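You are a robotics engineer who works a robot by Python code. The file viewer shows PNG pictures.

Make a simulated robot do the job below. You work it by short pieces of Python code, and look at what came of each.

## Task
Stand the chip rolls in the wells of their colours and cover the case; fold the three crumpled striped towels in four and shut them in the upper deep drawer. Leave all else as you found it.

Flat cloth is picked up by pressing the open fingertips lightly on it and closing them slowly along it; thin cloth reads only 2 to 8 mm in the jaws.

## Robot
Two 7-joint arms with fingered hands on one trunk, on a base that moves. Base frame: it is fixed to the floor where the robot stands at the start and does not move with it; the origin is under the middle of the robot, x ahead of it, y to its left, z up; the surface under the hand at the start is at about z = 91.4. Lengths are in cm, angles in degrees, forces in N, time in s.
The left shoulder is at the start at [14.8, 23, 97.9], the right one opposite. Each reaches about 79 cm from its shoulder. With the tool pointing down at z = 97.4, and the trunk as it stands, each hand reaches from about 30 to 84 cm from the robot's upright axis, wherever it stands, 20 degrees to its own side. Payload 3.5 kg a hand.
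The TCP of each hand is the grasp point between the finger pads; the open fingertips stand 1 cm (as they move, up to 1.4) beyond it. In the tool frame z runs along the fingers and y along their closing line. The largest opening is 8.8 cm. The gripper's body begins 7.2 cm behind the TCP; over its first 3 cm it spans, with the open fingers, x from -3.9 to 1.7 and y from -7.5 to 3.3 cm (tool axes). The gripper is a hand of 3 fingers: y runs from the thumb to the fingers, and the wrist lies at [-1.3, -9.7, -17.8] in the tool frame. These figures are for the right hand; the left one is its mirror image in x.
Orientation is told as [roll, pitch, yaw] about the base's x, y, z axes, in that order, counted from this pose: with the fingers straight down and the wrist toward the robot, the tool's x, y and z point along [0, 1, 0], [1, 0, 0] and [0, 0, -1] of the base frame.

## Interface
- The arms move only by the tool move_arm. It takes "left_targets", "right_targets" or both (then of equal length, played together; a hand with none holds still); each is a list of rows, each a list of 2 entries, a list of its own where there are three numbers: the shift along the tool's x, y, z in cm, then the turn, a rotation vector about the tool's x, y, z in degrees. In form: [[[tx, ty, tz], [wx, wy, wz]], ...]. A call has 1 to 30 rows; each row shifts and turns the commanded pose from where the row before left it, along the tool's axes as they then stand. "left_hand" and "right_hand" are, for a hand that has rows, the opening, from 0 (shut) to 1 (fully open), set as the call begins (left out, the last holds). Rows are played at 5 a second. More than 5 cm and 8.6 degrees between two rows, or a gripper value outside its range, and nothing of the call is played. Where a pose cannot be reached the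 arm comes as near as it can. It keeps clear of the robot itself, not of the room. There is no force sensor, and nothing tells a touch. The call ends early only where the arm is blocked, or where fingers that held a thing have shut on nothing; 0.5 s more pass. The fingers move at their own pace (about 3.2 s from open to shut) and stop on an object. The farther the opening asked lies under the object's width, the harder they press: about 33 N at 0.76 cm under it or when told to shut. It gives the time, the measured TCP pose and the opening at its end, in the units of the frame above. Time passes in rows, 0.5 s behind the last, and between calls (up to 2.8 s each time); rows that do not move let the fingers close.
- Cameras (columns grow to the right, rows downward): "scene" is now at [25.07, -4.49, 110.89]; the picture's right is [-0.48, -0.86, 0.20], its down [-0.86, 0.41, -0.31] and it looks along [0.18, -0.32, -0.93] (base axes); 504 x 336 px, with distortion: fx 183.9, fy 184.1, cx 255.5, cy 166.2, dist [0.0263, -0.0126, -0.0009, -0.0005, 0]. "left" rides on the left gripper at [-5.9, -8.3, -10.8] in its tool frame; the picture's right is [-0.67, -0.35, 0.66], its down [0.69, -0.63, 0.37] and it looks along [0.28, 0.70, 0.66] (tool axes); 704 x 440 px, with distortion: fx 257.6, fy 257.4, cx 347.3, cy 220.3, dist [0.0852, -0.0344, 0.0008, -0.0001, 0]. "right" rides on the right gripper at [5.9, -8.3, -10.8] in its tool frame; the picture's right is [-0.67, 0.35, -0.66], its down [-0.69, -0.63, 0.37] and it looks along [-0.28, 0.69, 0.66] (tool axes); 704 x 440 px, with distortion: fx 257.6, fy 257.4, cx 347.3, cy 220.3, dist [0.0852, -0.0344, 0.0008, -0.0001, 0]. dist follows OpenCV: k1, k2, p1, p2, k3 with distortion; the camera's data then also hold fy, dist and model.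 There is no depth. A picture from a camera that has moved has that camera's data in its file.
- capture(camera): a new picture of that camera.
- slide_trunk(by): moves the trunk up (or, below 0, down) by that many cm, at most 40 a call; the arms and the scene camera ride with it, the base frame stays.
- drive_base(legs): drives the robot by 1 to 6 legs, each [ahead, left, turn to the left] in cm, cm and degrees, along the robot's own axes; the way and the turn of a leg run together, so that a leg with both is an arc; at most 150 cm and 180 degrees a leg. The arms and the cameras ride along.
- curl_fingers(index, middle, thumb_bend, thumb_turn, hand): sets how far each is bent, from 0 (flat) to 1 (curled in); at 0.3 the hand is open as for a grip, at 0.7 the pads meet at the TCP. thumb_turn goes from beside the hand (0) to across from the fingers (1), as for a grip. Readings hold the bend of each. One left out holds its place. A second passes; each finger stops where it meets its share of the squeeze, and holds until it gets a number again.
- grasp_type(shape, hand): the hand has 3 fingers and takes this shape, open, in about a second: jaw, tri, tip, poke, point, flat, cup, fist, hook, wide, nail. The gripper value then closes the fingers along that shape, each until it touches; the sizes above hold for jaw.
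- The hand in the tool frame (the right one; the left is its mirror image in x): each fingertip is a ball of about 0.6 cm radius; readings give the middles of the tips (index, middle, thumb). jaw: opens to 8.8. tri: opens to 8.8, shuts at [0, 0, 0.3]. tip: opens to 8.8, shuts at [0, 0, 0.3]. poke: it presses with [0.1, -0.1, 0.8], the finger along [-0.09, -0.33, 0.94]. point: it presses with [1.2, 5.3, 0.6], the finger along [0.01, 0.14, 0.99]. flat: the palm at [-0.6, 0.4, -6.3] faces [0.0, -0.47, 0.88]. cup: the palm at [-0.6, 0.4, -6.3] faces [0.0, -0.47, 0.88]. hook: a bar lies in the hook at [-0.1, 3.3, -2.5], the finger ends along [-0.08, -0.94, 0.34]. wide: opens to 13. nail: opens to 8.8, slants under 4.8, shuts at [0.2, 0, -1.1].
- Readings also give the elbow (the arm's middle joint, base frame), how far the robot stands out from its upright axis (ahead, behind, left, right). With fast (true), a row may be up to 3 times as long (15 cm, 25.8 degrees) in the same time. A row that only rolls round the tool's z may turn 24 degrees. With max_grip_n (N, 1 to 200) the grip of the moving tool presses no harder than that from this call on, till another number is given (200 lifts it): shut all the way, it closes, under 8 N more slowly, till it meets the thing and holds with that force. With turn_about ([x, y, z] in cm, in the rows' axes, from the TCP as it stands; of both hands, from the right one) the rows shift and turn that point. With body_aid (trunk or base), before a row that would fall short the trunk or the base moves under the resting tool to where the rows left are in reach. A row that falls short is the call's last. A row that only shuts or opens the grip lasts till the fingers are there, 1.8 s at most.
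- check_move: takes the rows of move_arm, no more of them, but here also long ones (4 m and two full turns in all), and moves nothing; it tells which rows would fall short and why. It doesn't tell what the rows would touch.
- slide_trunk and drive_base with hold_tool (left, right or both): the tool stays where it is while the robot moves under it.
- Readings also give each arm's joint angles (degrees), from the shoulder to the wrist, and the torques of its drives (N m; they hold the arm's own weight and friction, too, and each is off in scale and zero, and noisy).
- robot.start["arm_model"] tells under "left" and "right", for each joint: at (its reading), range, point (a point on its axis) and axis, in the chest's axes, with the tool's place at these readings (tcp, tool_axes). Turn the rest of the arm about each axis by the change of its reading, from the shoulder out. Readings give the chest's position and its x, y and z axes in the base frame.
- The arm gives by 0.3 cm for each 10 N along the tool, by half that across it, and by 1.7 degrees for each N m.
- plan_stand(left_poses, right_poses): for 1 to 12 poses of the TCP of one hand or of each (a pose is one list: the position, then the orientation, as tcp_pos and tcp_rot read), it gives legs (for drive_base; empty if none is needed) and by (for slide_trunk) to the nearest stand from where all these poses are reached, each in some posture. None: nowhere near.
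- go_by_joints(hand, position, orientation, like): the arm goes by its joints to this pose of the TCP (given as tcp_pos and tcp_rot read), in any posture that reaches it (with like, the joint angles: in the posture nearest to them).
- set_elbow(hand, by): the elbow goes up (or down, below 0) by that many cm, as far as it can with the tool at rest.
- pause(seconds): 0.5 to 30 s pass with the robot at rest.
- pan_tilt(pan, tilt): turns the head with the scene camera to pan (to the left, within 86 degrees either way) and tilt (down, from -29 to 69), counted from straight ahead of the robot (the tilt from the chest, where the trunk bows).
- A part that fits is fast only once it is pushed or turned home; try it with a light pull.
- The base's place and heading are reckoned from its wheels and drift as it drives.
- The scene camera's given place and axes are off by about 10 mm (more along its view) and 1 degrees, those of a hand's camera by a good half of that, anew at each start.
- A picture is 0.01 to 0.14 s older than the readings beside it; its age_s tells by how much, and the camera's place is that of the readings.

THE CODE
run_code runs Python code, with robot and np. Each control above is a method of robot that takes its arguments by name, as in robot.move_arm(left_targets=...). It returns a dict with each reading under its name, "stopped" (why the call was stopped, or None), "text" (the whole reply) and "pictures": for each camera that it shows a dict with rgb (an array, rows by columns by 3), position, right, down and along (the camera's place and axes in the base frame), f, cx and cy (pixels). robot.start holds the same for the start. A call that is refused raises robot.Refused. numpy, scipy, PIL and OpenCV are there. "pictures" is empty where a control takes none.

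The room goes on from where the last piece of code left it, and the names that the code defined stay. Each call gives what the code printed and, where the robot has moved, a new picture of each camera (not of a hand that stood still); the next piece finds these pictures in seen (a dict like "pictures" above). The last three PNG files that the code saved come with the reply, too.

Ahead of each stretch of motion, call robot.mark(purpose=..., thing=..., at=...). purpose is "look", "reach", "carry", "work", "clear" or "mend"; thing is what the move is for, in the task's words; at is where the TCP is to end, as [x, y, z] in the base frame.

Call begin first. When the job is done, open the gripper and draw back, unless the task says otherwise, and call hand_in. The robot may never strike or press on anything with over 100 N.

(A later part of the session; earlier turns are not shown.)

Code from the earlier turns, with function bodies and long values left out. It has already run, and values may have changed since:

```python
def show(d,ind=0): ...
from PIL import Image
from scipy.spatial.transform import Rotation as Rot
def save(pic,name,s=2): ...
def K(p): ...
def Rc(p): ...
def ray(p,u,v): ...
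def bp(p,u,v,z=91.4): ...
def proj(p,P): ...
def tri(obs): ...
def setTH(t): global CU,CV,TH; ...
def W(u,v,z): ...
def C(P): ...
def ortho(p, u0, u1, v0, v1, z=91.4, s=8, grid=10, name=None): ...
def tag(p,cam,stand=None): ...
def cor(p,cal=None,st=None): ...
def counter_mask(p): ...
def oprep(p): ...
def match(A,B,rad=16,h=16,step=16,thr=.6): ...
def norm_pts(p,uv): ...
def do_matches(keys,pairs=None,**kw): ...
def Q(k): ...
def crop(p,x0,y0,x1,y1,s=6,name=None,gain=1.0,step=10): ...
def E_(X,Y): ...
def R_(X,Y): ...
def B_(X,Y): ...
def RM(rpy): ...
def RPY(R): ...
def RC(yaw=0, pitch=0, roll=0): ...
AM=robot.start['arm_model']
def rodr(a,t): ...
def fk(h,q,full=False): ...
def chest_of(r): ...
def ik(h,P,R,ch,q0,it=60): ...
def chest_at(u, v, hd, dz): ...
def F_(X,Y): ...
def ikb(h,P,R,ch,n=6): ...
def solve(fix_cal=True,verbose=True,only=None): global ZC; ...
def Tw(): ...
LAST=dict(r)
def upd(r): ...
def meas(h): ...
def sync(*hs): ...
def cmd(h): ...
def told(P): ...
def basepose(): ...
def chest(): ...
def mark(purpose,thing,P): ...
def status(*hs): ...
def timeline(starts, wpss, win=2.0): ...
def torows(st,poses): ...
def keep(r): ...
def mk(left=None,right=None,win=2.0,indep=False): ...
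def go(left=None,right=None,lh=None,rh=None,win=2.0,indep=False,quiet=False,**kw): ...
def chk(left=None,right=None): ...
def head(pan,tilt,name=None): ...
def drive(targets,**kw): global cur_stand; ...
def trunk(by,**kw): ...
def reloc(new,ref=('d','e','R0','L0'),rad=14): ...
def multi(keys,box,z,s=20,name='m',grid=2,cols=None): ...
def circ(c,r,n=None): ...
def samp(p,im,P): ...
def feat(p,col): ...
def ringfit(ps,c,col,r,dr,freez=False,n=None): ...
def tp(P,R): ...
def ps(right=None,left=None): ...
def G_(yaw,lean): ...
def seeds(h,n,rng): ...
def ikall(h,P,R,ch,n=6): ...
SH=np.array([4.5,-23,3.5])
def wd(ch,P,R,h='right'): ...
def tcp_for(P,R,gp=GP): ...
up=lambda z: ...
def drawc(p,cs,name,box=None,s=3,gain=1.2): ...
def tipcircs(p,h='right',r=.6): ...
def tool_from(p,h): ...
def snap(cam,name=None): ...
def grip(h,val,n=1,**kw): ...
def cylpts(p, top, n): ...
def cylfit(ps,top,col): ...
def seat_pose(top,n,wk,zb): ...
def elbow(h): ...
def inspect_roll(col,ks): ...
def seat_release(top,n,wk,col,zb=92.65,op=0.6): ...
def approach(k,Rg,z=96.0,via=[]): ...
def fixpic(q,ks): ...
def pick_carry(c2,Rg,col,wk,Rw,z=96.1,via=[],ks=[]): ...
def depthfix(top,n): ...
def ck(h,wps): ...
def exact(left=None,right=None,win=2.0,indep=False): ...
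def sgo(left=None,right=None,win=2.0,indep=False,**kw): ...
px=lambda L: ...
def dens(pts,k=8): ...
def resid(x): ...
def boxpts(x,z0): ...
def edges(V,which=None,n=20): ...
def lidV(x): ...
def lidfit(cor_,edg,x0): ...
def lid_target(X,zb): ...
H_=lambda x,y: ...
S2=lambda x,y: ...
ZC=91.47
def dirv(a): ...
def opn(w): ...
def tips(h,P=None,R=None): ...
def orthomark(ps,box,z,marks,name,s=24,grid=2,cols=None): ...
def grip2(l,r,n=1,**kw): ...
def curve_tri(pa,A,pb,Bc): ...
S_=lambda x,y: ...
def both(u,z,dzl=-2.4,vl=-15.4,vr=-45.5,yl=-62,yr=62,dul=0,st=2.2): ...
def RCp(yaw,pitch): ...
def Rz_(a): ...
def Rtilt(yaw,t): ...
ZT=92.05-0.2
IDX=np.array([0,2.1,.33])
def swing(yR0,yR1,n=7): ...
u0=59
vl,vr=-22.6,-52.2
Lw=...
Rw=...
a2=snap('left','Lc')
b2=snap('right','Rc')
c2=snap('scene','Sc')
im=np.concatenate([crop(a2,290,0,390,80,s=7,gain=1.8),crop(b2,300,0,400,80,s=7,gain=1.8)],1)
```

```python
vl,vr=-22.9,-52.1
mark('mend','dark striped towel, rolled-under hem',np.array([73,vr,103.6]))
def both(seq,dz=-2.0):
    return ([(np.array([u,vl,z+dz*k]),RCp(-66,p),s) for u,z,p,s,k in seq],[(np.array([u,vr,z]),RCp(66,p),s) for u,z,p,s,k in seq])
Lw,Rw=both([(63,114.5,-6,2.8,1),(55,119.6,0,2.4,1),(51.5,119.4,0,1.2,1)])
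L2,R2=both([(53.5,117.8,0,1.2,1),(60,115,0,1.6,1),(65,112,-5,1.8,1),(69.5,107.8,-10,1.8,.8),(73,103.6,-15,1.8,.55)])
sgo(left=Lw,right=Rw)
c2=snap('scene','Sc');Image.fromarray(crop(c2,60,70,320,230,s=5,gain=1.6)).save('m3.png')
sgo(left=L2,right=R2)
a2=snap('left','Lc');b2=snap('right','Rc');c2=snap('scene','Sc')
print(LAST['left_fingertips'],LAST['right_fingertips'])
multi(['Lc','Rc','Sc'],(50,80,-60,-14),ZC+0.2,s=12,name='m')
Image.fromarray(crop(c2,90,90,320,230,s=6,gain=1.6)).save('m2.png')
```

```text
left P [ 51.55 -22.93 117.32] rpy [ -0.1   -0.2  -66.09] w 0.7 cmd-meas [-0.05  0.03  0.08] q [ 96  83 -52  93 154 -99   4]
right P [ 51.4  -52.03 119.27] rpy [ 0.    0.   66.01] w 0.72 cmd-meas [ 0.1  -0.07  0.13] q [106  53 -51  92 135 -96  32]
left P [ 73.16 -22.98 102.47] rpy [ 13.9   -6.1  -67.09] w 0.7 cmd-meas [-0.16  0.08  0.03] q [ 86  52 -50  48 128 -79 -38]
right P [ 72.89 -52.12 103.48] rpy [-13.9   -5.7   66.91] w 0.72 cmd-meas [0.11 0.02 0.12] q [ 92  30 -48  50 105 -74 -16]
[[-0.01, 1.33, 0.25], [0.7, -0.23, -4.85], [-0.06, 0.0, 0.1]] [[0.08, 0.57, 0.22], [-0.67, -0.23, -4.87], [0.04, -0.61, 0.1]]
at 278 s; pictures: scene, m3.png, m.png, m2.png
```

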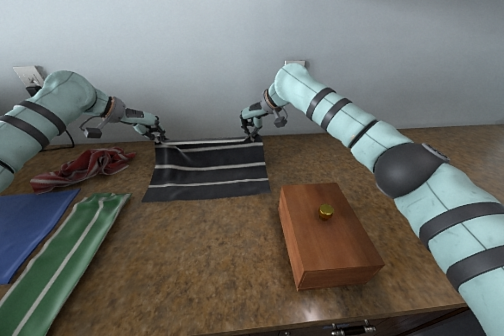

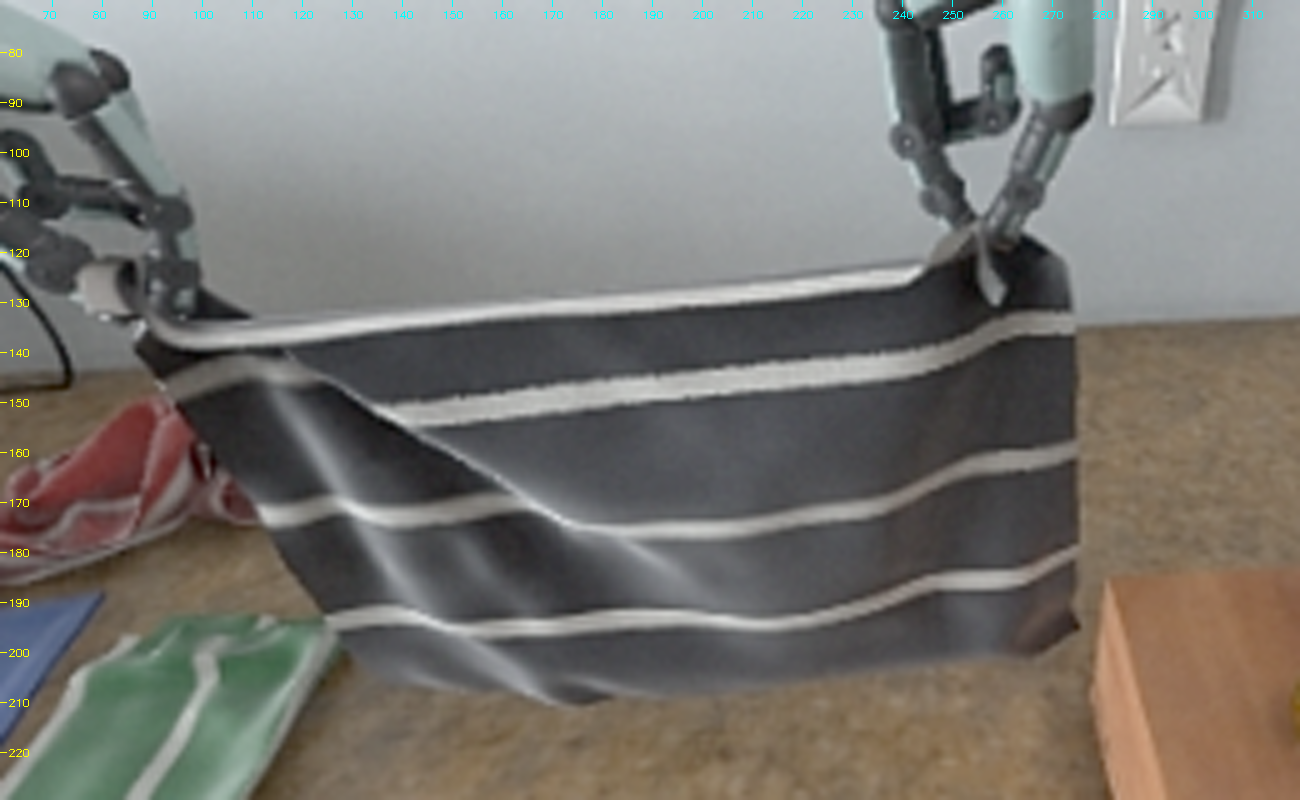

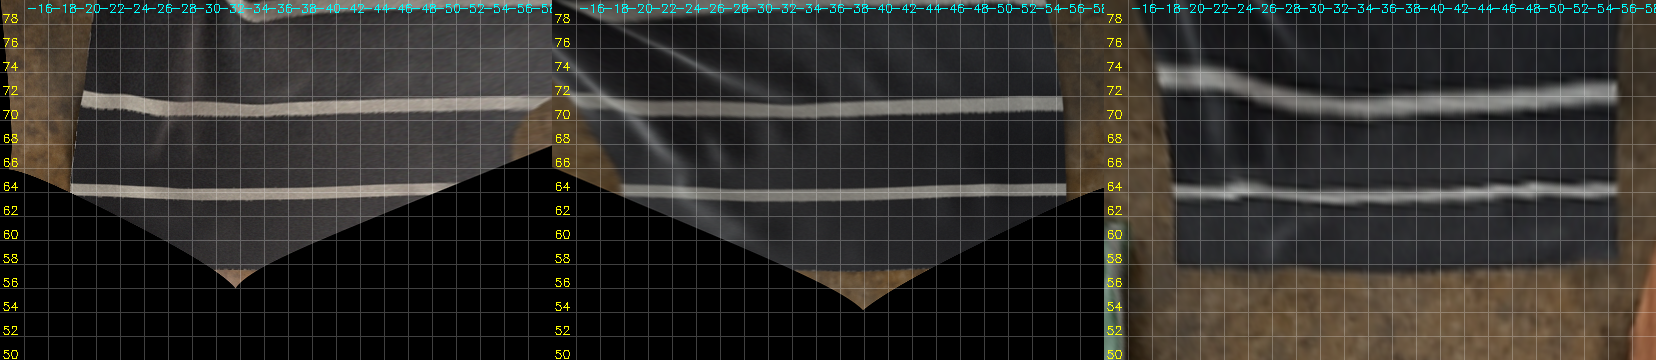

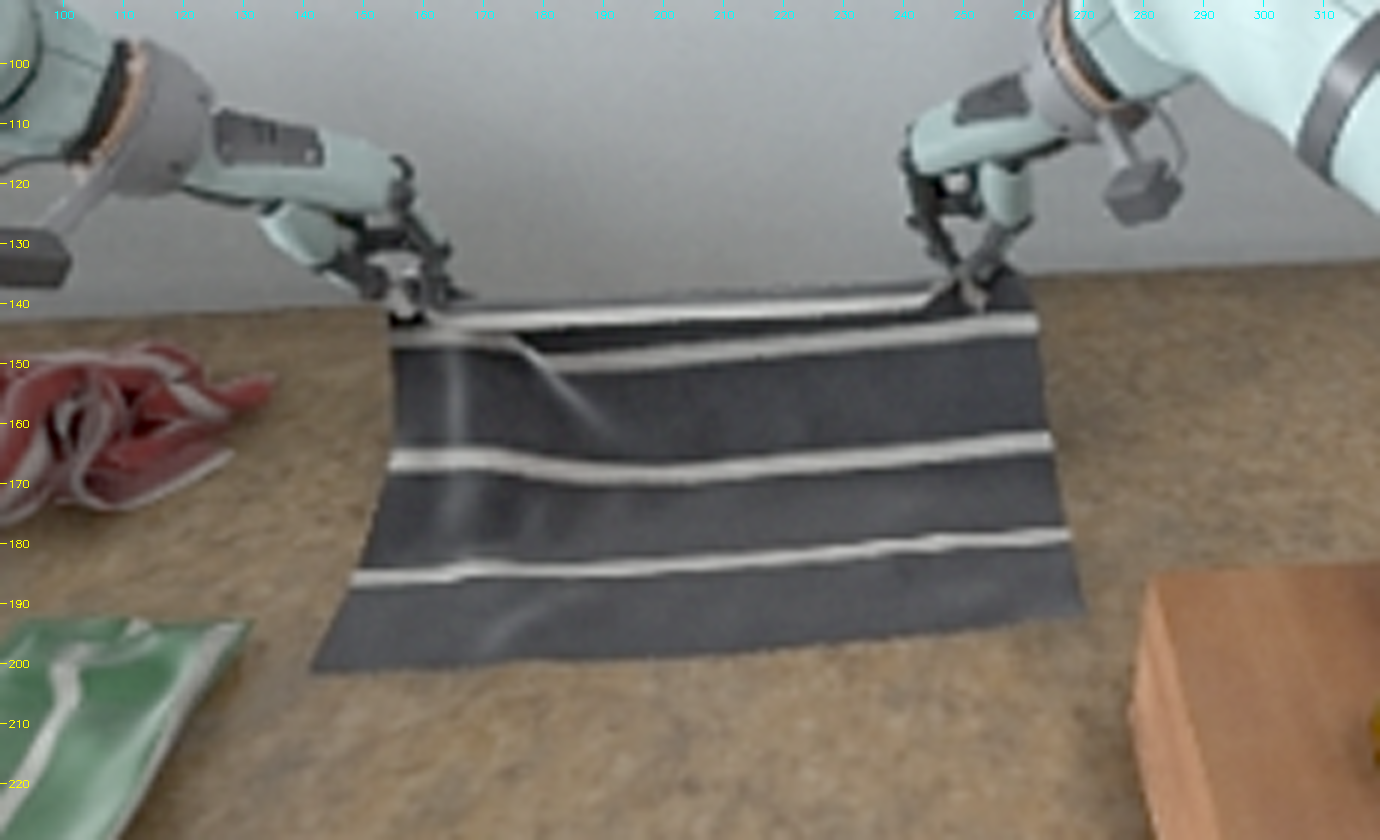

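```python
vl,vr=-22.3,-51.4
mark('work','dark striped towel, first fold',np.array([59.4,vr,92.8]))
Lw,Rw=both([(68,103.0,-10,1.8,.55),(62.5,99.4,-3,1.8,.5),(59.7,95.4,2,1.4,.25),(59.4,93.3,3,1.0,0)])
sgo(left=Lw,right=Rw)
a2=snap('left','Lc');b2=snap('right','Rc');c2=snap('scene','Sc')
print(LAST['left_fingertips'],LAST['right_fingertips'])
multi(['Lc','Rc','Sc'],(50,80,-60,-14),ZC+0.3,s=12,name='m')
Image.fromarray(crop(c2,90,120,320,230,s=6,gain=1.6)).save('m2.png')
```

```text
left P [ 59.51 -22.35  93.25] rpy [ -2.4    1.   -65.99] w 0.7 cmd-meas [-0.11  0.05  0.05] q [ 70  68 -54  83 132 -76 -20]
right P [ 59.26 -51.5   93.19] rpy [ 2.6   1.3  65.91] w 0.72 cmd-meas [0.14 0.1  0.11] q [ 79  42 -56  84 108 -75  10]
[[-0.01, 1.33, 0.25], [0.7, -0.23, -4.85], [-0.06, 0.0, 0.1]] [[0.08, 0.57, 0.22], [-0.67, -0.23, -4.87], [0.04, -0.61, 0.1]]
at 281 s; pictures: scene, right, left, m.png, m2.png
```

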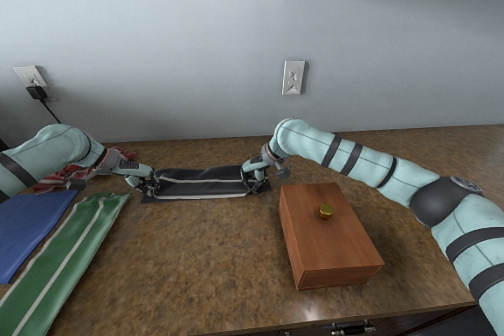

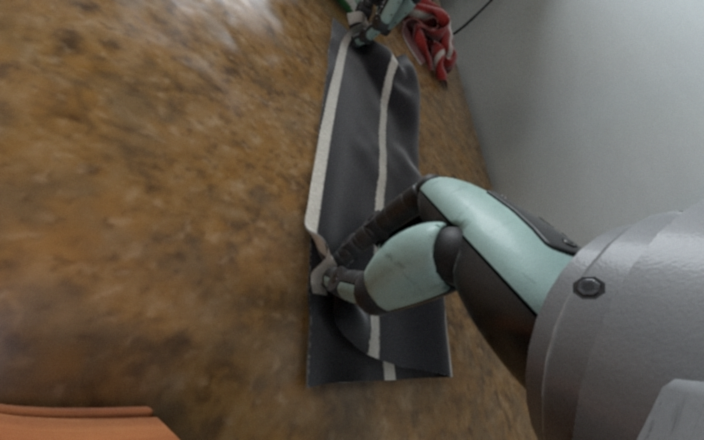

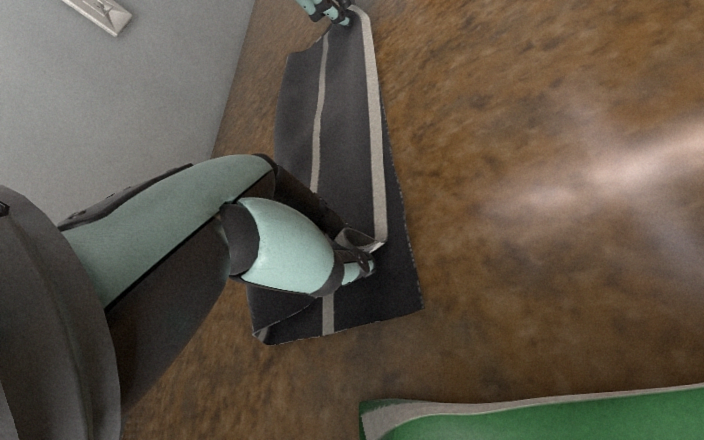

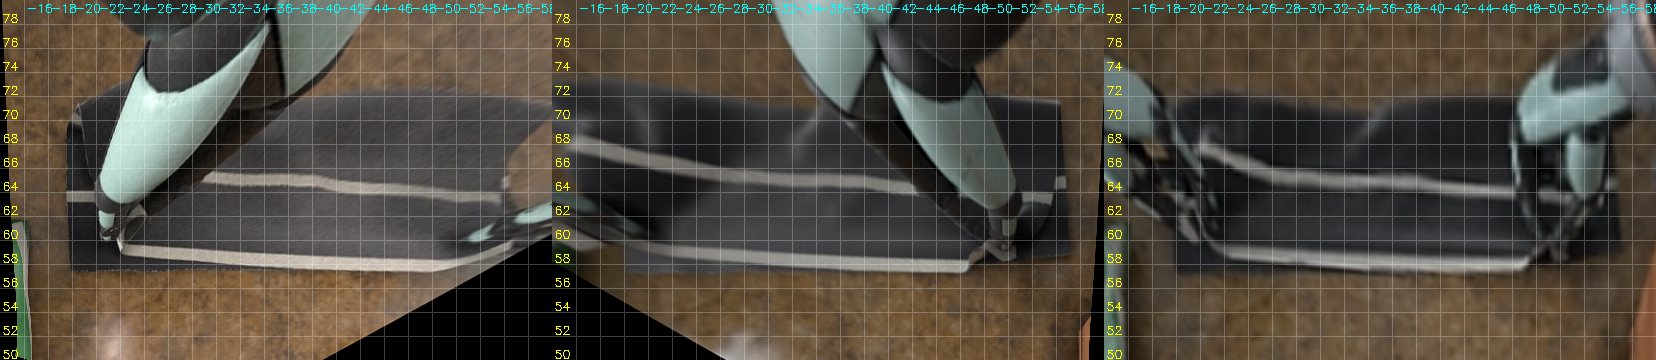

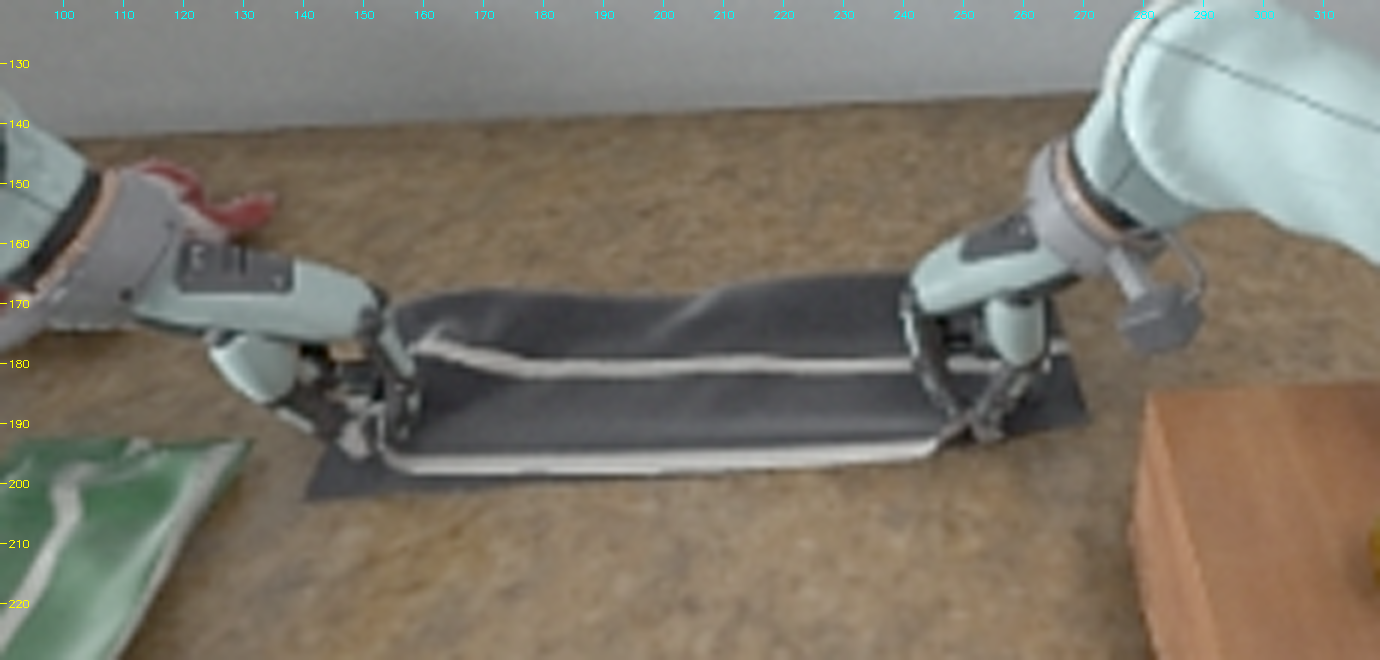

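```python
PL1=np.array([58.5,-22.3,92.6]);PR1=np.array([59.6,-51.4,92.65])
sgo(left=[(PL1,RCp(-70,2),0.7)],right=[(PR1,RCp(70,2),0.7)],quiet=True)
mark('clear','dark striped towel, let go of the corners',PR1+up(4))
sgo(left=[(PL1-1.4*dirv(-76),RCp(-74,1),0.3,5)],right=[(PR1-1.5*dirv(76),RCp(74,1),0.3,5)],lh=opn(3.3),rh=opn(3.3))
a1=snap('left','Lb');b1=snap('right','Rb')
print(LAST['left_fingertips'],LAST['right_fingertips'])
im=np.concatenate([crop(a1,230,190,450,370,s=4,gain=1.8),crop(b1,270,210,470,390,s=4,gain=1.8)],1);Image.fromarray(im).save('m.png')
```

```text
left P [ 58.3  -21.03  92.6 ] rpy [ -1.     0.   -73.99] w 3.46 cmd-meas [-0.14  0.09 -0.  ] q [ 67  69 -51  82 137 -80 -30]
right P [ 59.13 -52.9   92.6 ] rpy [ 1.1   0.3  73.81] w 3.14 cmd-meas [0.11 0.05 0.05] q [ 76  42 -53  83 112 -77  -2]
[[0.02, 2.3, 0.25], [0.89, -0.28, -4.07], [0.03, -2.39, 0.3]] [[0.0, 2.08, 0.28], [-0.65, -0.23, -4.09], [-0.01, -1.68, 0.16]]
at 285 s; pictures: scene, right, left, m.png
```

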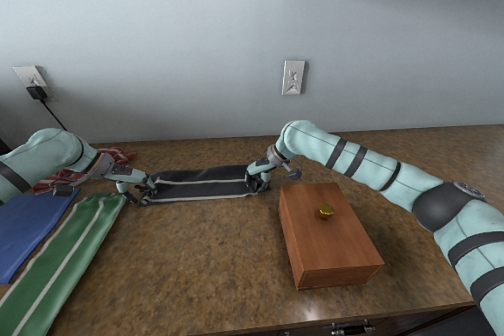

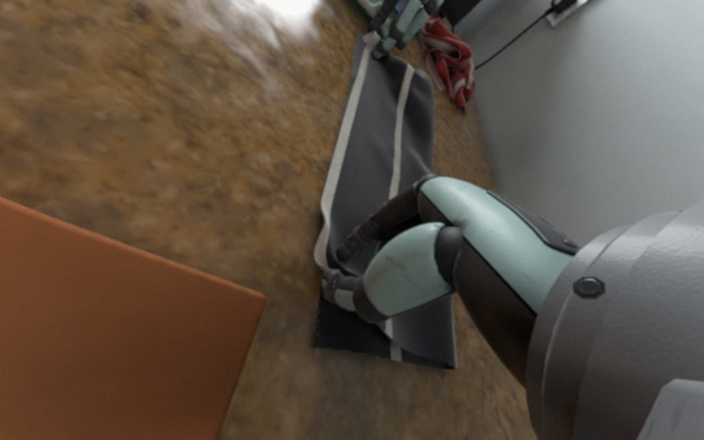

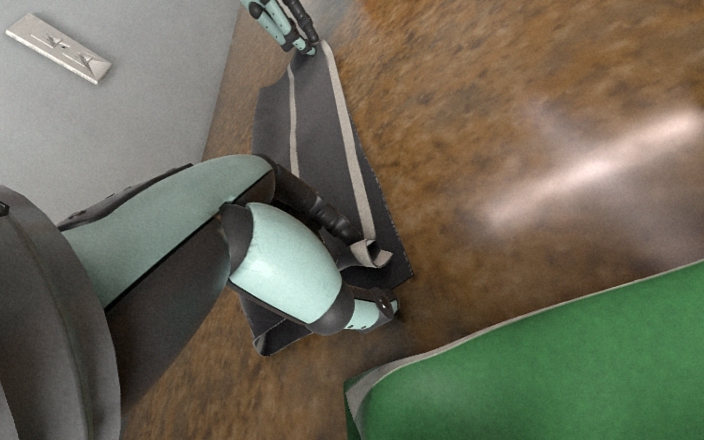

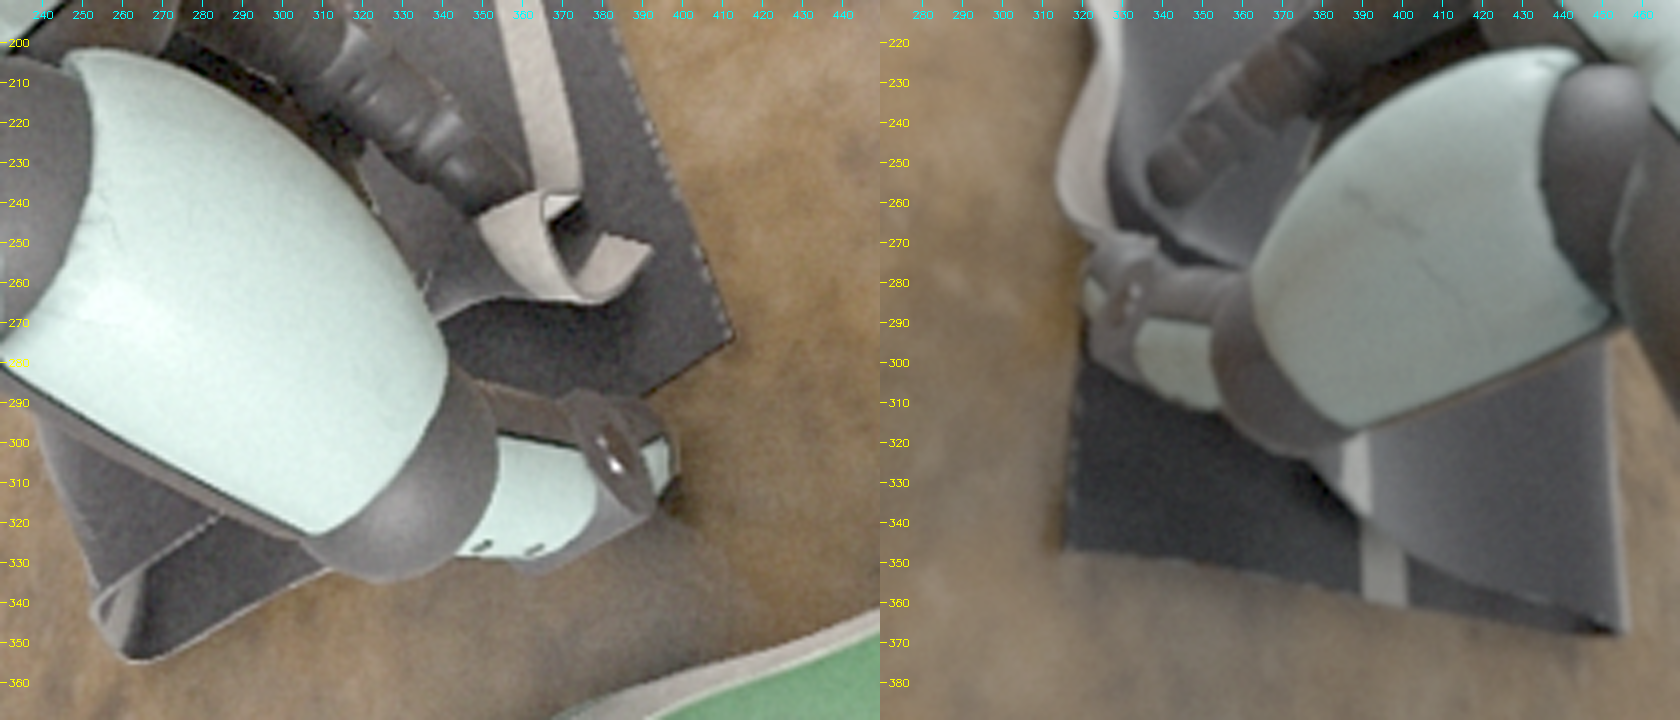

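```python
PL2,RL2=cmd('left');PR2,RR2=cmd('right')
sgo(left=[(PL2+up(3.2),RL2,1.2)],right=[(PR2+up(3.2),RR2,1.2)])
a2=snap('left','Lc');b2=snap('right','Rc');c2=snap('scene','Sc')
multi(['Lc','Rc','Sc'],(52,76,-58,-14),ZC+0.3,s=12,name='m')
im=np.concatenate([crop(a2,250,190,470,390,s=4,gain=1.8),crop(b2,240,200,440,400,s=4,gain=1.8)],1);Image.fromarray(im).save('m3.png')
Image.fromarray(crop(c2,110,140,310,220,s=7,gain=1.6)).save('m2.png')
```

```text
left P [ 58.27 -20.98  95.79] rpy [ -1.     0.1  -73.99] w 3.29 cmd-meas [-0.11  0.04  0.01] q [ 70  70 -51  83 139 -84 -27]
right P [ 59.14 -52.96  95.72] rpy [ 1.1   0.4  73.81] w 2.94 cmd-meas [0.1  0.1  0.13] q [ 80  43 -53  83 115 -80   0]
at 286 s; pictures: scene, right, left, m.png, m3.png, m2.png
```

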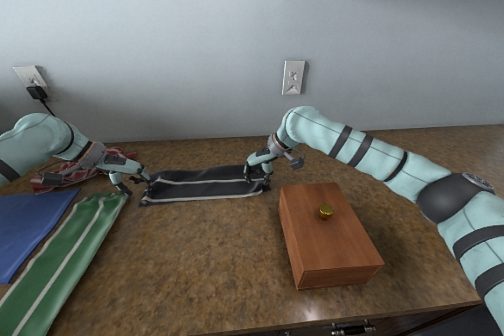

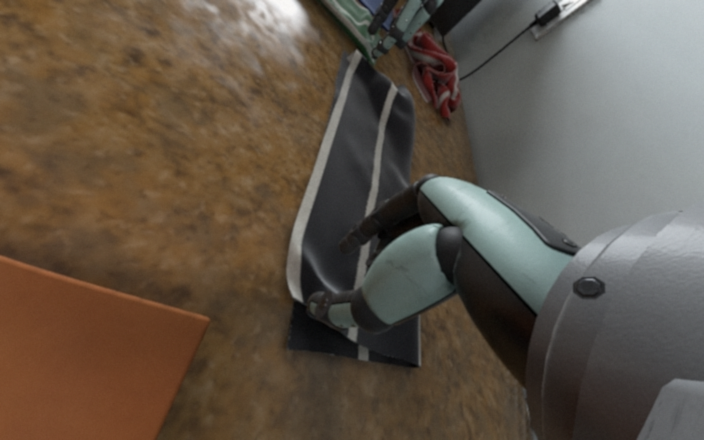

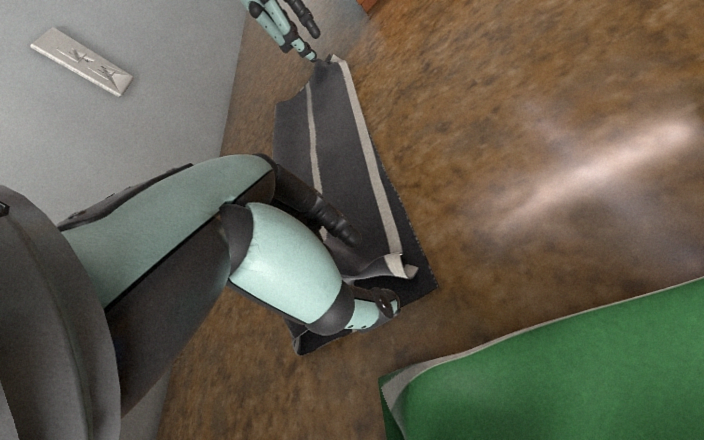

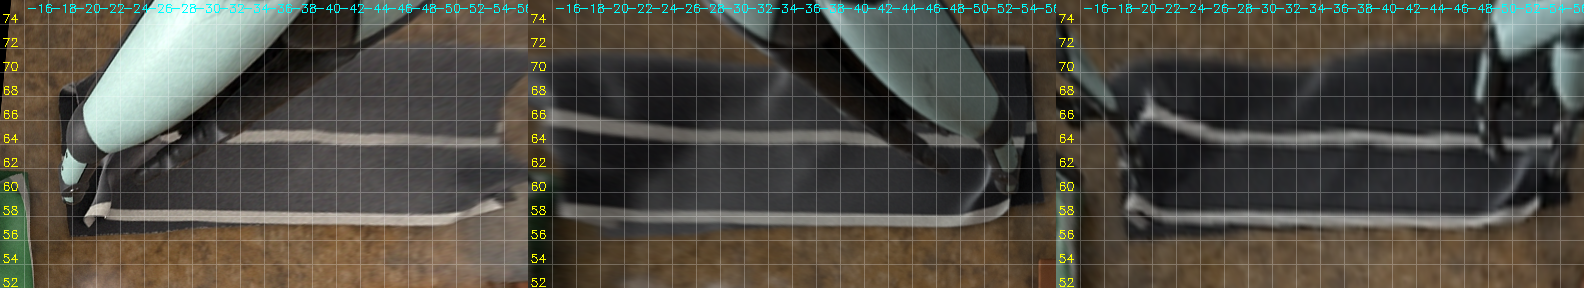

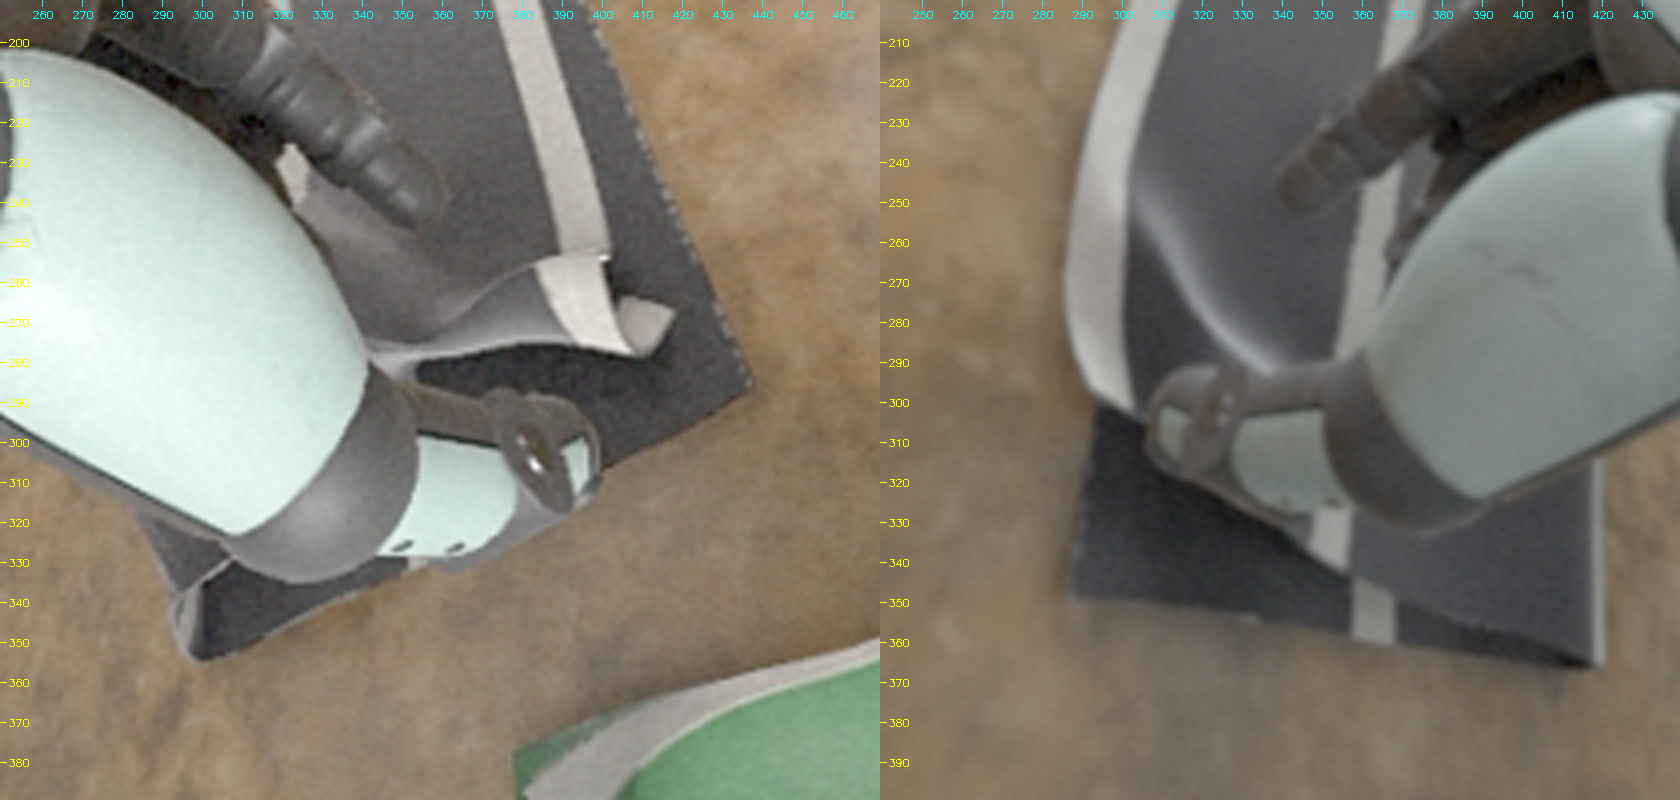

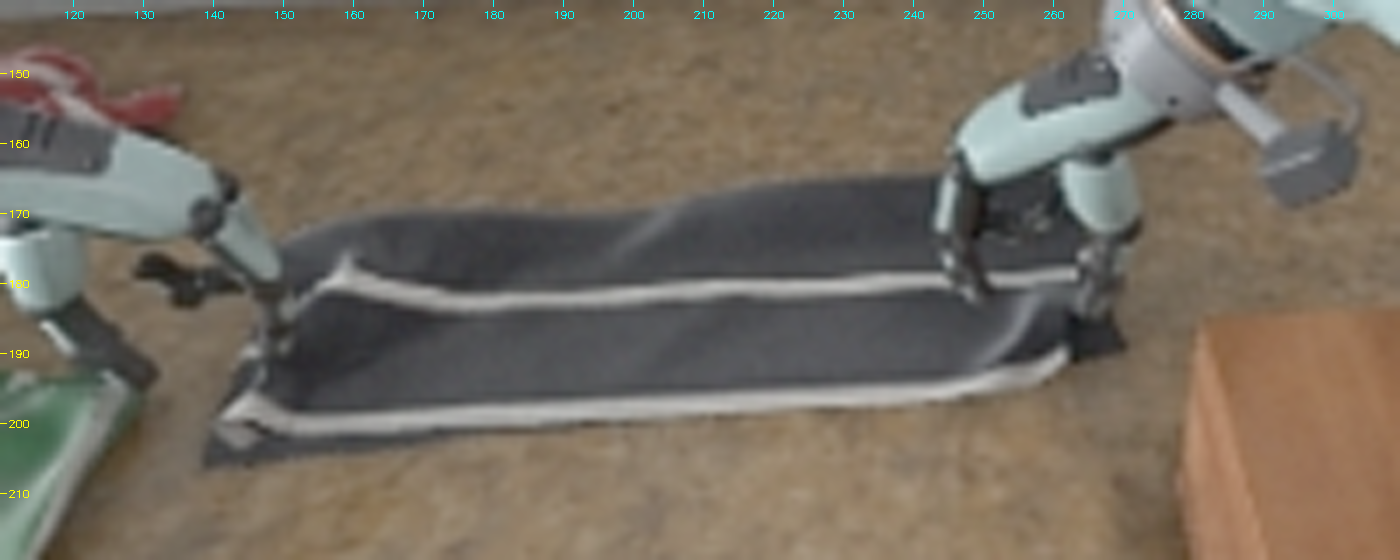

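```python
pR0=np.array([65.2,-48.6,ZT]);pL0=np.array([63.75,-26.2,ZT])
c0=(pR0+pL0)/2;hl=np.linalg.norm(pL0-pR0)/2;a0=np.degrees(np.arctan2(*(pL0-pR0)[[1,0]]));print(c0,hl,a0)
rect0=np.array([[58.6,-54.9,ZT],[72,-54,ZT],[69.8,-17.2,ZT],[56.3,-17.6,ZT]])
c1=np.array([30.3+hl,-43.0,ZT])
def sm(x): x=np.clip(x,0,1);return x*x*(3-2*x)
def slide_path(n=12):
    L=[];Rr=[];rects=[]
    for s in np.linspace(0,1,n+1)[1:]:
        k=min(1,s/0.8);k=1-(1-k)**1.25;a=a0*(1-k)
        c=np.array([c0[0]+(c1[0]-c0[0])*(0.55*s+0.45*s*s),c0[1]-1.4*min(1,7*s)+(c1[1]-c0[1]+1.4)*sm((s-.35)/.55),ZT])
        RR=Rtilt(60-55*s,12);RL=Rtilt(-60+5*s,12)
        L.append((c+dirv(a)*hl-RL@IDX,RL,2.2));Rr.append((c-dirv(a)*hl-RR@IDX,RR,2.2))
        rects.append((rect0-c0)@Rz_(a-a0).T+c)
    return L,Rr,rects
L,Rr,rects=slide_path()
def segd(p,r):
    d=[]
    for i in range(4):
        a,b=r[i,:2],r[(i+1)%4,:2];t=np.clip((p-a)@(b-a)/((b-a)@(b-a)),0,1);d.append(np.linalg.norm(a+t*(b-a)-p))
    return min(d)
for r in rects: print(np.round(r[:,:2].ravel(),1),'green',round(segd(np.array([62.3,-16]),r),1),'case',round(segd(np.array([52.5,-58]),r),1))
RR0=Rtilt(60,12);RL0=Rtilt(-60,12)
La=[(pL0-RL0@IDX+up(2.5),RL0,2.5),(pL0-RL0@IDX,RL0,1.0)];Ra=[(pR0-RR0@IDX+up(2.5),RR0,2.5),(pR0-RR0@IDX,RR0,1.0)]
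print(exact(La+L,Ra+Rr,win=1.5));print(LAST['left_fingertips'],LAST['right_fingertips'])
```

```text
[ 64.47 -37.4   91.85] 11.223440871675674 93.70371119338431
[ 54.  -54.1  67.2 -56.   72.8 -19.6  59.5 -17.1] green 1.6 case 4.2
[ 49.7 -52.5  62.3 -57.   75.1 -22.5  62.6 -17.4] green 1.4 case 4.2
[ 45.8 -49.8  57.3 -56.7  76.6 -25.3  65.3 -17.9] green 3.6 case 3.6
[ 42.5 -46.7  52.4 -55.8  77.3 -28.6  67.7 -19.2] green 6.1 case 2.2
[ 39.6 -43.8  47.8 -54.4  77.2 -32.2  69.4 -21.2] green 8.4 case 5.7
[ 37.2 -41.3  43.4 -53.1  76.2 -36.3  70.4 -24.1] green 10.9 case 8.5
[ 35.2 -39.2  39.4 -51.9  74.5 -40.5  70.7 -27.5] green 13.6 case 9.9
[ 33.4 -37.4  35.8 -50.7  72.1 -44.5  70.3 -31.1] green 16.2 case 10.0
[ 31.8 -36.1  32.5 -49.5  69.3 -47.8  69.1 -34.3] green 18.6 case 9.4
[ 29.7 -35.8  29.7 -49.3  66.6 -49.4  67.1 -36. ] green 19.9 case 8.6
[ 27.1 -36.   27.2 -49.4  64.  -49.6  64.5 -36.1] green 20.1 case 8.4
[ 24.4 -36.   24.5 -49.4  61.3 -49.6  61.8 -36.1] green 20.1 case 8.4
True
[[-0.02, 2.16, 0.35], [0.89, -0.28, -4.07], [0.03, -2.39, 0.3]] [[-0.03, 2.14, 0.42], [-0.71, -0.34, -3.9], [0.01, -2.29, 0.3]]
at 286 s; pictures: scene
```

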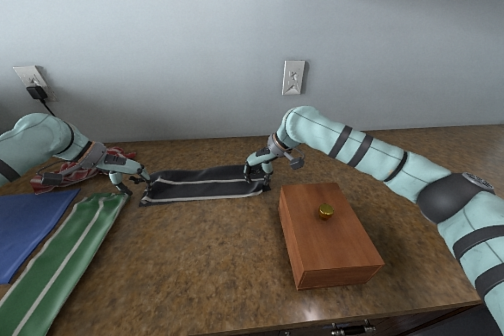

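```python
mark('work','dark striped towel, turn the strip for the second fold',Rr[-1][0])
go(left=La,right=Ra,win=1.5)
print(np.round(tips('left')[[0,2]],2),np.round(tips('right')[[0,2]],2))
go(left=L,right=Rr,win=1.5)
a2=snap('left','Lc');b2=snap('right','Rc');c2=snap('scene','Sc')
multi(['Lc','Rc','Sc'],(18,72,-60,-26),ZC+0.3,s=12,name='m')
```

```text
left P [ 62.86 -24.63  92.91] rpy [ -0.1   11.4  -59.89] w 3.29 cmd-meas [-0.1   0.15 -0.3 ] q [ 81  59 -63  75 123 -81  -7]
right P [ 64.05 -50.27  92.94] rpy [-0.2  11.7  60.21] w 3.08 cmd-meas [ 0.15 -0.05 -0.33] q [ 89  30 -62  62 109 -83  11]
[[ 63.88 -26.41  92.25]
 [ 61.68 -22.53  93.09]] [[ 65.14 -48.57  92.25]
 [ 62.9  -52.26  93.11]]
left P [ 51.79 -41.53  92.9 ] rpy [  0.3   11.2  -54.79] w 3.37 cmd-meas [-0.18  0.16 -0.29] q [ 89  54 -73 106 102 -73  39]
right P [ 28.38 -43.21  92.94] rpy [-0.1  11.4   5.21] w 3.15 cmd-meas [-0.06  0.04 -0.33] q [ 119   20  -88  133  107 -101  167]
at 293 s; pictures: scene, right, left, m.png
```

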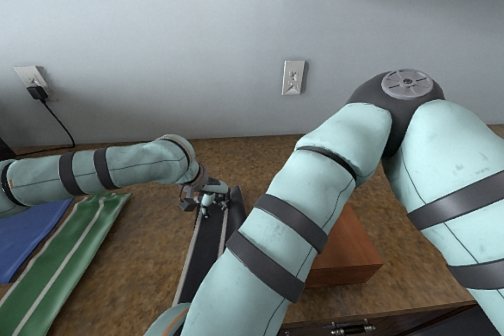

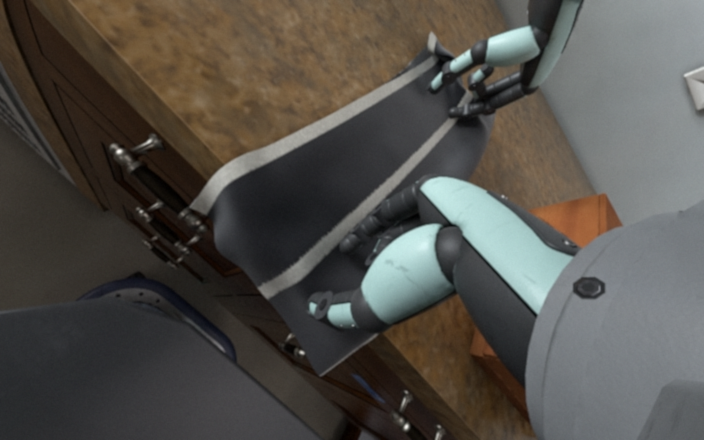

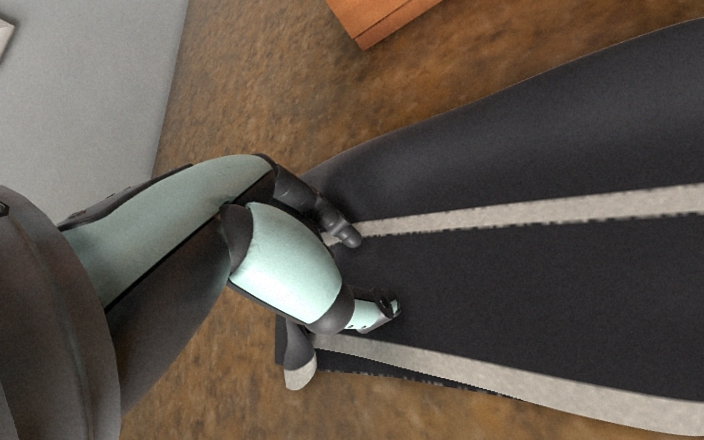

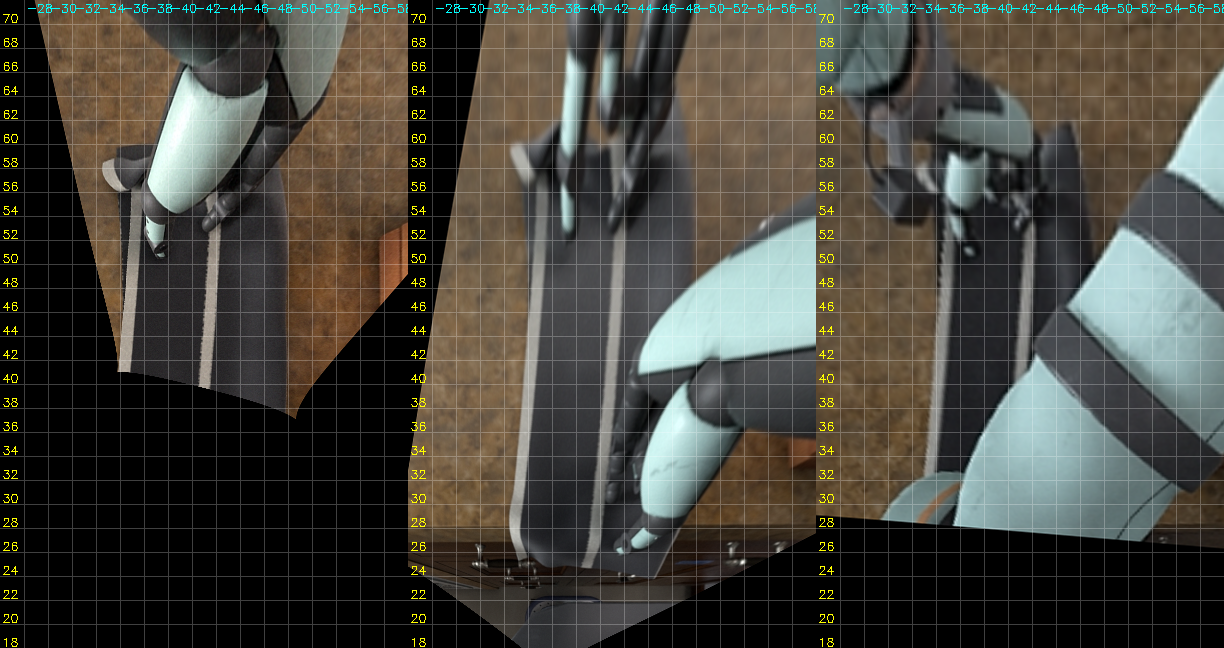

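```python
def RF(h,p,lean=25,yaw=0): return RC(yaw,p,lean if h=='right' else -lean)
def foldseq(): return [(20.5,89.5,-88),(27.1,89.5,-88),(27.1,91.5,-88),(23,96.5,-72),(18,106,-45),(24,107.5,-33),(32,105.5,-22),(38,99.5,-14),(40.6,93.5,-10)]
def follow(h,poses,ch,q0s,sub=3):
    best=None
    for q0 in q0s:
        q=q0;qs=[];ok=True
        for i in range(len(poses)):
            for s in (np.linspace(0,1,sub+1)[1:] if i else [1]):
                if i:
                    P=poses[i-1][0]*(1-s)+poses[i][0]*s;R=poses[i-1][1]@Rot.from_rotvec(s*Rot.from_matrix(poses[i-1][1].T@poses[i][1]).as_rotvec()).as_matrix()
                else: P,R=poses[0]
                q,er=ik(h,P,R,ch,q)
                if er>.1: ok=False;break
            if not ok:break
            qs.append(q)
        if ok:
            lo,hi=np.array(AM[h]['range']).T;m=np.minimum(np.array(qs)-lo,hi-np.array(qs)).min()
            if best is None or m>best[0]:best=(m,np.array(qs))
    return best
print(chest()[0],chest_at(*basepose(),14.7)[0])
for dz in(-5,5,15,25):
    for bu in(-22,-26,-30,-34):
        ch=chest_at(bu,-41,0,dz);poses=[(np.array([u,-45.,z]),RF('right',p)) for u,z,p in foldseq()]
        d=[wd(ch,P,R) for P,R in poses]
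        r=follow('right',poses,ch,ikall('right',*poses[0],ch,n=5)) if min(d)>26 and max(d)<58.5 else None
        print(dz,bu,np.round([min(d),max(d)],1),None if r is None else (round(r[0]),r[1][[0,2,4,-1]].round().astype(int).tolist()))
```

```text
[  4.94 -48.02 112.61] [  6.16 -47.88 112.63]
-5 -22 [15.  38.5] None
-5 -26 [18.1 42.1] None
-5 -30 [21.5 45.7] None
-5 -34 [25.1 49.4] None
5 -22 [15.4 39.4] None
5 -26 [18.2 43.2] None
5 -30 [21.4 47.1] None
5 -34 [24.8 51. ] None
15 -22 [17.9 44.1] None
15 -26 [21.1 47.7] None
15 -30 [24.5 51.5] None
15 -34 [28.1 55.4] (4, [[37, 31, -58, 90, -91, -67, 158], [46, 29, -56, 79, -90, -64, 164], [51, 36, -34, 135, 23, -87, 93], [76, 23, -34, 55, 58, -58, 57]])
25 -22 [26.4 55.6] (4, [[-4, -16, -1, 74, -56, 73, 1], [8, -16, 4, 68, -54, 68, 4], [7, 18, -38, 140, -7, -63, 67], [43, 12, -21, 76, 37, -62, 55]])
25 -26 [29.2 57.8] None
25 -30 [32.3 60.1] None
25 -34 [35.5 62.7] None
at 293 s; pictures: none, as the robot has not moved
```

```python
import time
t0=time.time()
for dz,bus in((-8,(-38,-42)),(0,(-38,-41)),(6,(-37,-40)),(12,(-35,-37))):
    for bu in bus:
      for lean in (22,35):
        ch=chest_at(bu,-41,0,dz);poses=[(np.array([u,-45.,z]),RF('right',p,lean)) for u,z,p in foldseq()]
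        d=[wd(ch,P,R) for P,R in poses]
        r=follow('right',poses,ch,ikall('right',*poses[0],ch,n=5)) if min(d)>26 and max(d)<58.5 else None
        print(dz,bu,lean,np.round([min(d),max(d)],1),None if r is None else (round(r[0]),r[1][[0,2,4,-1]].round().astype(int).tolist()))
print(time.time()-t0)
```

```text
-8 -38 22 [27.8 53.4] (9, [[92, 60, -72, 135, -23, -94, 130], [98, 61, -72, 122, -23, -83, 135], [130, 65, -46, 126, 81, -105, 120], [122, 42, -49, 62, 88, -85, 75]])
-8 -38 35 [28.6 52.4] (12, [[50, 25, -17, 131, -16, -24, 57], [60, 27, -15, 118, -15, -18, 59], [104, 34, -7, 127, 75, -123, 102], [107, 26, -7, 65, 69, -98, 70]])
-8 -42 22 [31.5 57.1] (18, [[68, 44, -39, 126, -37, -59, 103], [75, 43, -38, 112, -39, -51, 108], [110, 38, -18, 119, 71, -124, 101], [121, 26, -20, 41, 67, -89, 58]])
-8 -42 35 [32.4 56.2] (21, [[54, 26, -16, 123, -20, -19, 61], [64, 26, -14, 108, -20, -12, 62], [103, 42, -14, 120, 69, -105, 96], [115, 29, -17, 47, 73, -83, 59]])
0 -38 22 [28.7 53.9] (13, [[49, 37, -43, 120, -62, -52, 115], [58, 36, -40, 109, -61, -47, 119], [86, 23, -13, 131, 57, -128, 93], [98, 21, -11, 59, 57, -92, 62]])
0 -38 35 [28.2 53.3] (12, [[35, 12, -14, 117, -49, 3, 66], [46, 12, -10, 105, -48, 6, 68], [84, 44, -18, 132, 58, -98, 99], [96, 30, -22, 62, 72, -77, 64]])
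0 -41 22 [31.2 56.8] (18, [[56, 40, -47, 115, -60, -56, 122], [64, 39, -45, 102, -61, -51, 128], [89, 37, -22, 126, 56, -112, 97], [106, 24, -23, 44, 63, -78, 56]])
0 -41 35 [30.9 56.2] (17, [[39, 11, -12, 111, -46, 6, 63], [50, 11, -7, 98, -45, 10, 63], [85, 47, -22, 127, 54, -88, 97], [102, 29, -27, 47, 75, -69, 55]])
6 -37 22 [27.7 54.4] (10, [[48, 39, -55, 110, -70, -64, 135], [56, 37, -53, 98, -70, -59, 140], [73, 33, -25, 134, 46, -110, 96], [90, 24, -24, 58, 59, -78, 61]])
6 -37 35 [27.7 54.1] (10, [[25, -8, -2, 106, -71, 32, 60], [38, -6, 4, 94, -69, 32, 61], [72, 49, -28, 134, 43, -83, 102], [89, 32, -35, 60, 74, -61, 61]])
6 -40 22 [30.4 57.3] (16, [[52, 38, -55, 104, -70, -63, 139], [60, 36, -54, 91, -71, -58, 145], [76, 40, -29, 128, 44, -100, 98], [98, 23, -31, 41, 64, -67, 53]])
6 -40 35 [30.5 57.1] (16, [[30, -4, -2, 100, -61, 30, 55], [43, -2, 3, 86, -59, 31, 54], [73, 50, -30, 128, 41, -76, 99], [95, 28, -37, 43, 79, -55, 49]])
12 -35 22 [27.5 54.9] (9, [[41, 34, -58, 98, -82, -67, 148], [49, 32, -56, 87, -81, -63, 153], [58, 32, -30, 135, 30, -98, 92], [80, 22, -28, 57, 55, -68, 59]])
12 -35 35 [27.9 54.9] None
12 -37 22 [29.3 56.8] (11, [[48, 35, -65, 94, -74, -74, 152], [56, 33, -63, 82, -74, -69, 158], [65, 42, -38, 132, 31, -93, 102], [87, 24, -40, 46, 64, -58, 56]])
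12 -37 35 [29.8 56.8] None
6.725852727890015
at 293 s; pictures: none, as the robot has not moved
```

```python
PL,RL=cmd('left');PR,RR=cmd('right')
mark('clear','dark striped towel, lift off and back away for the second fold',np.array([-12,-44,98]))
sgo(left=[(PL+up(3),RL,1.5),(PL+[1,8,7],RC(-35,-10),2.5)],right=[(PR+up(3),RR,1.5),(PR+[4,-3,7],RC(8,-5),2.5)],lh=opn(7.5),rh=opn(7.5))
r=drive([(-40.5,-41,0)]);print(r['stopped']);status()
c=head(0,28,'Sd');save(c,'m')
```

```text
left P [ 52.65 -33.42  99.6 ] rpy [  0.1  -10.2  -35.19] w 7.8 cmd-meas [-0.04  0.05  0.01] q [ 81  78 -63 126  81 -58  58]
right P [ 32.2  -46.19  99.52] rpy [-0.2  -5.2   8.01] w 7.73 cmd-meas [0.12 0.02 0.09] q [ 129   29  -87  142  106 -108  170]
STOPPED: stopped in leg 1: the robot was blocked (the scanner: something stands in the base's way); the commanded pose is now the measured one
[[-43.190317897527954, 6.724377637053315, 0.1941750610830013]] -> [-17.08 -45.17  -0.19]
stopped in leg 1: the robot was blocked (the scanner: something stands in the base's way); the commanded pose is now the measured one
left P [ 33.05 -30.41  99.55] rpy [  0.1  -10.2  -35.19] w 7.8 cmd-meas [0. 0. 0.] q [ 81  78 -64 126  81 -58  58]
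right P [ 12.52 -43.15  99.54] rpy [-0.2  -4.9   8.01] w 7.73 cmd-meas [0. 0. 0.] q [ 129   30  -87  142  106 -108  170]
at 303 s; pictures: scene, right, left, m.png
```

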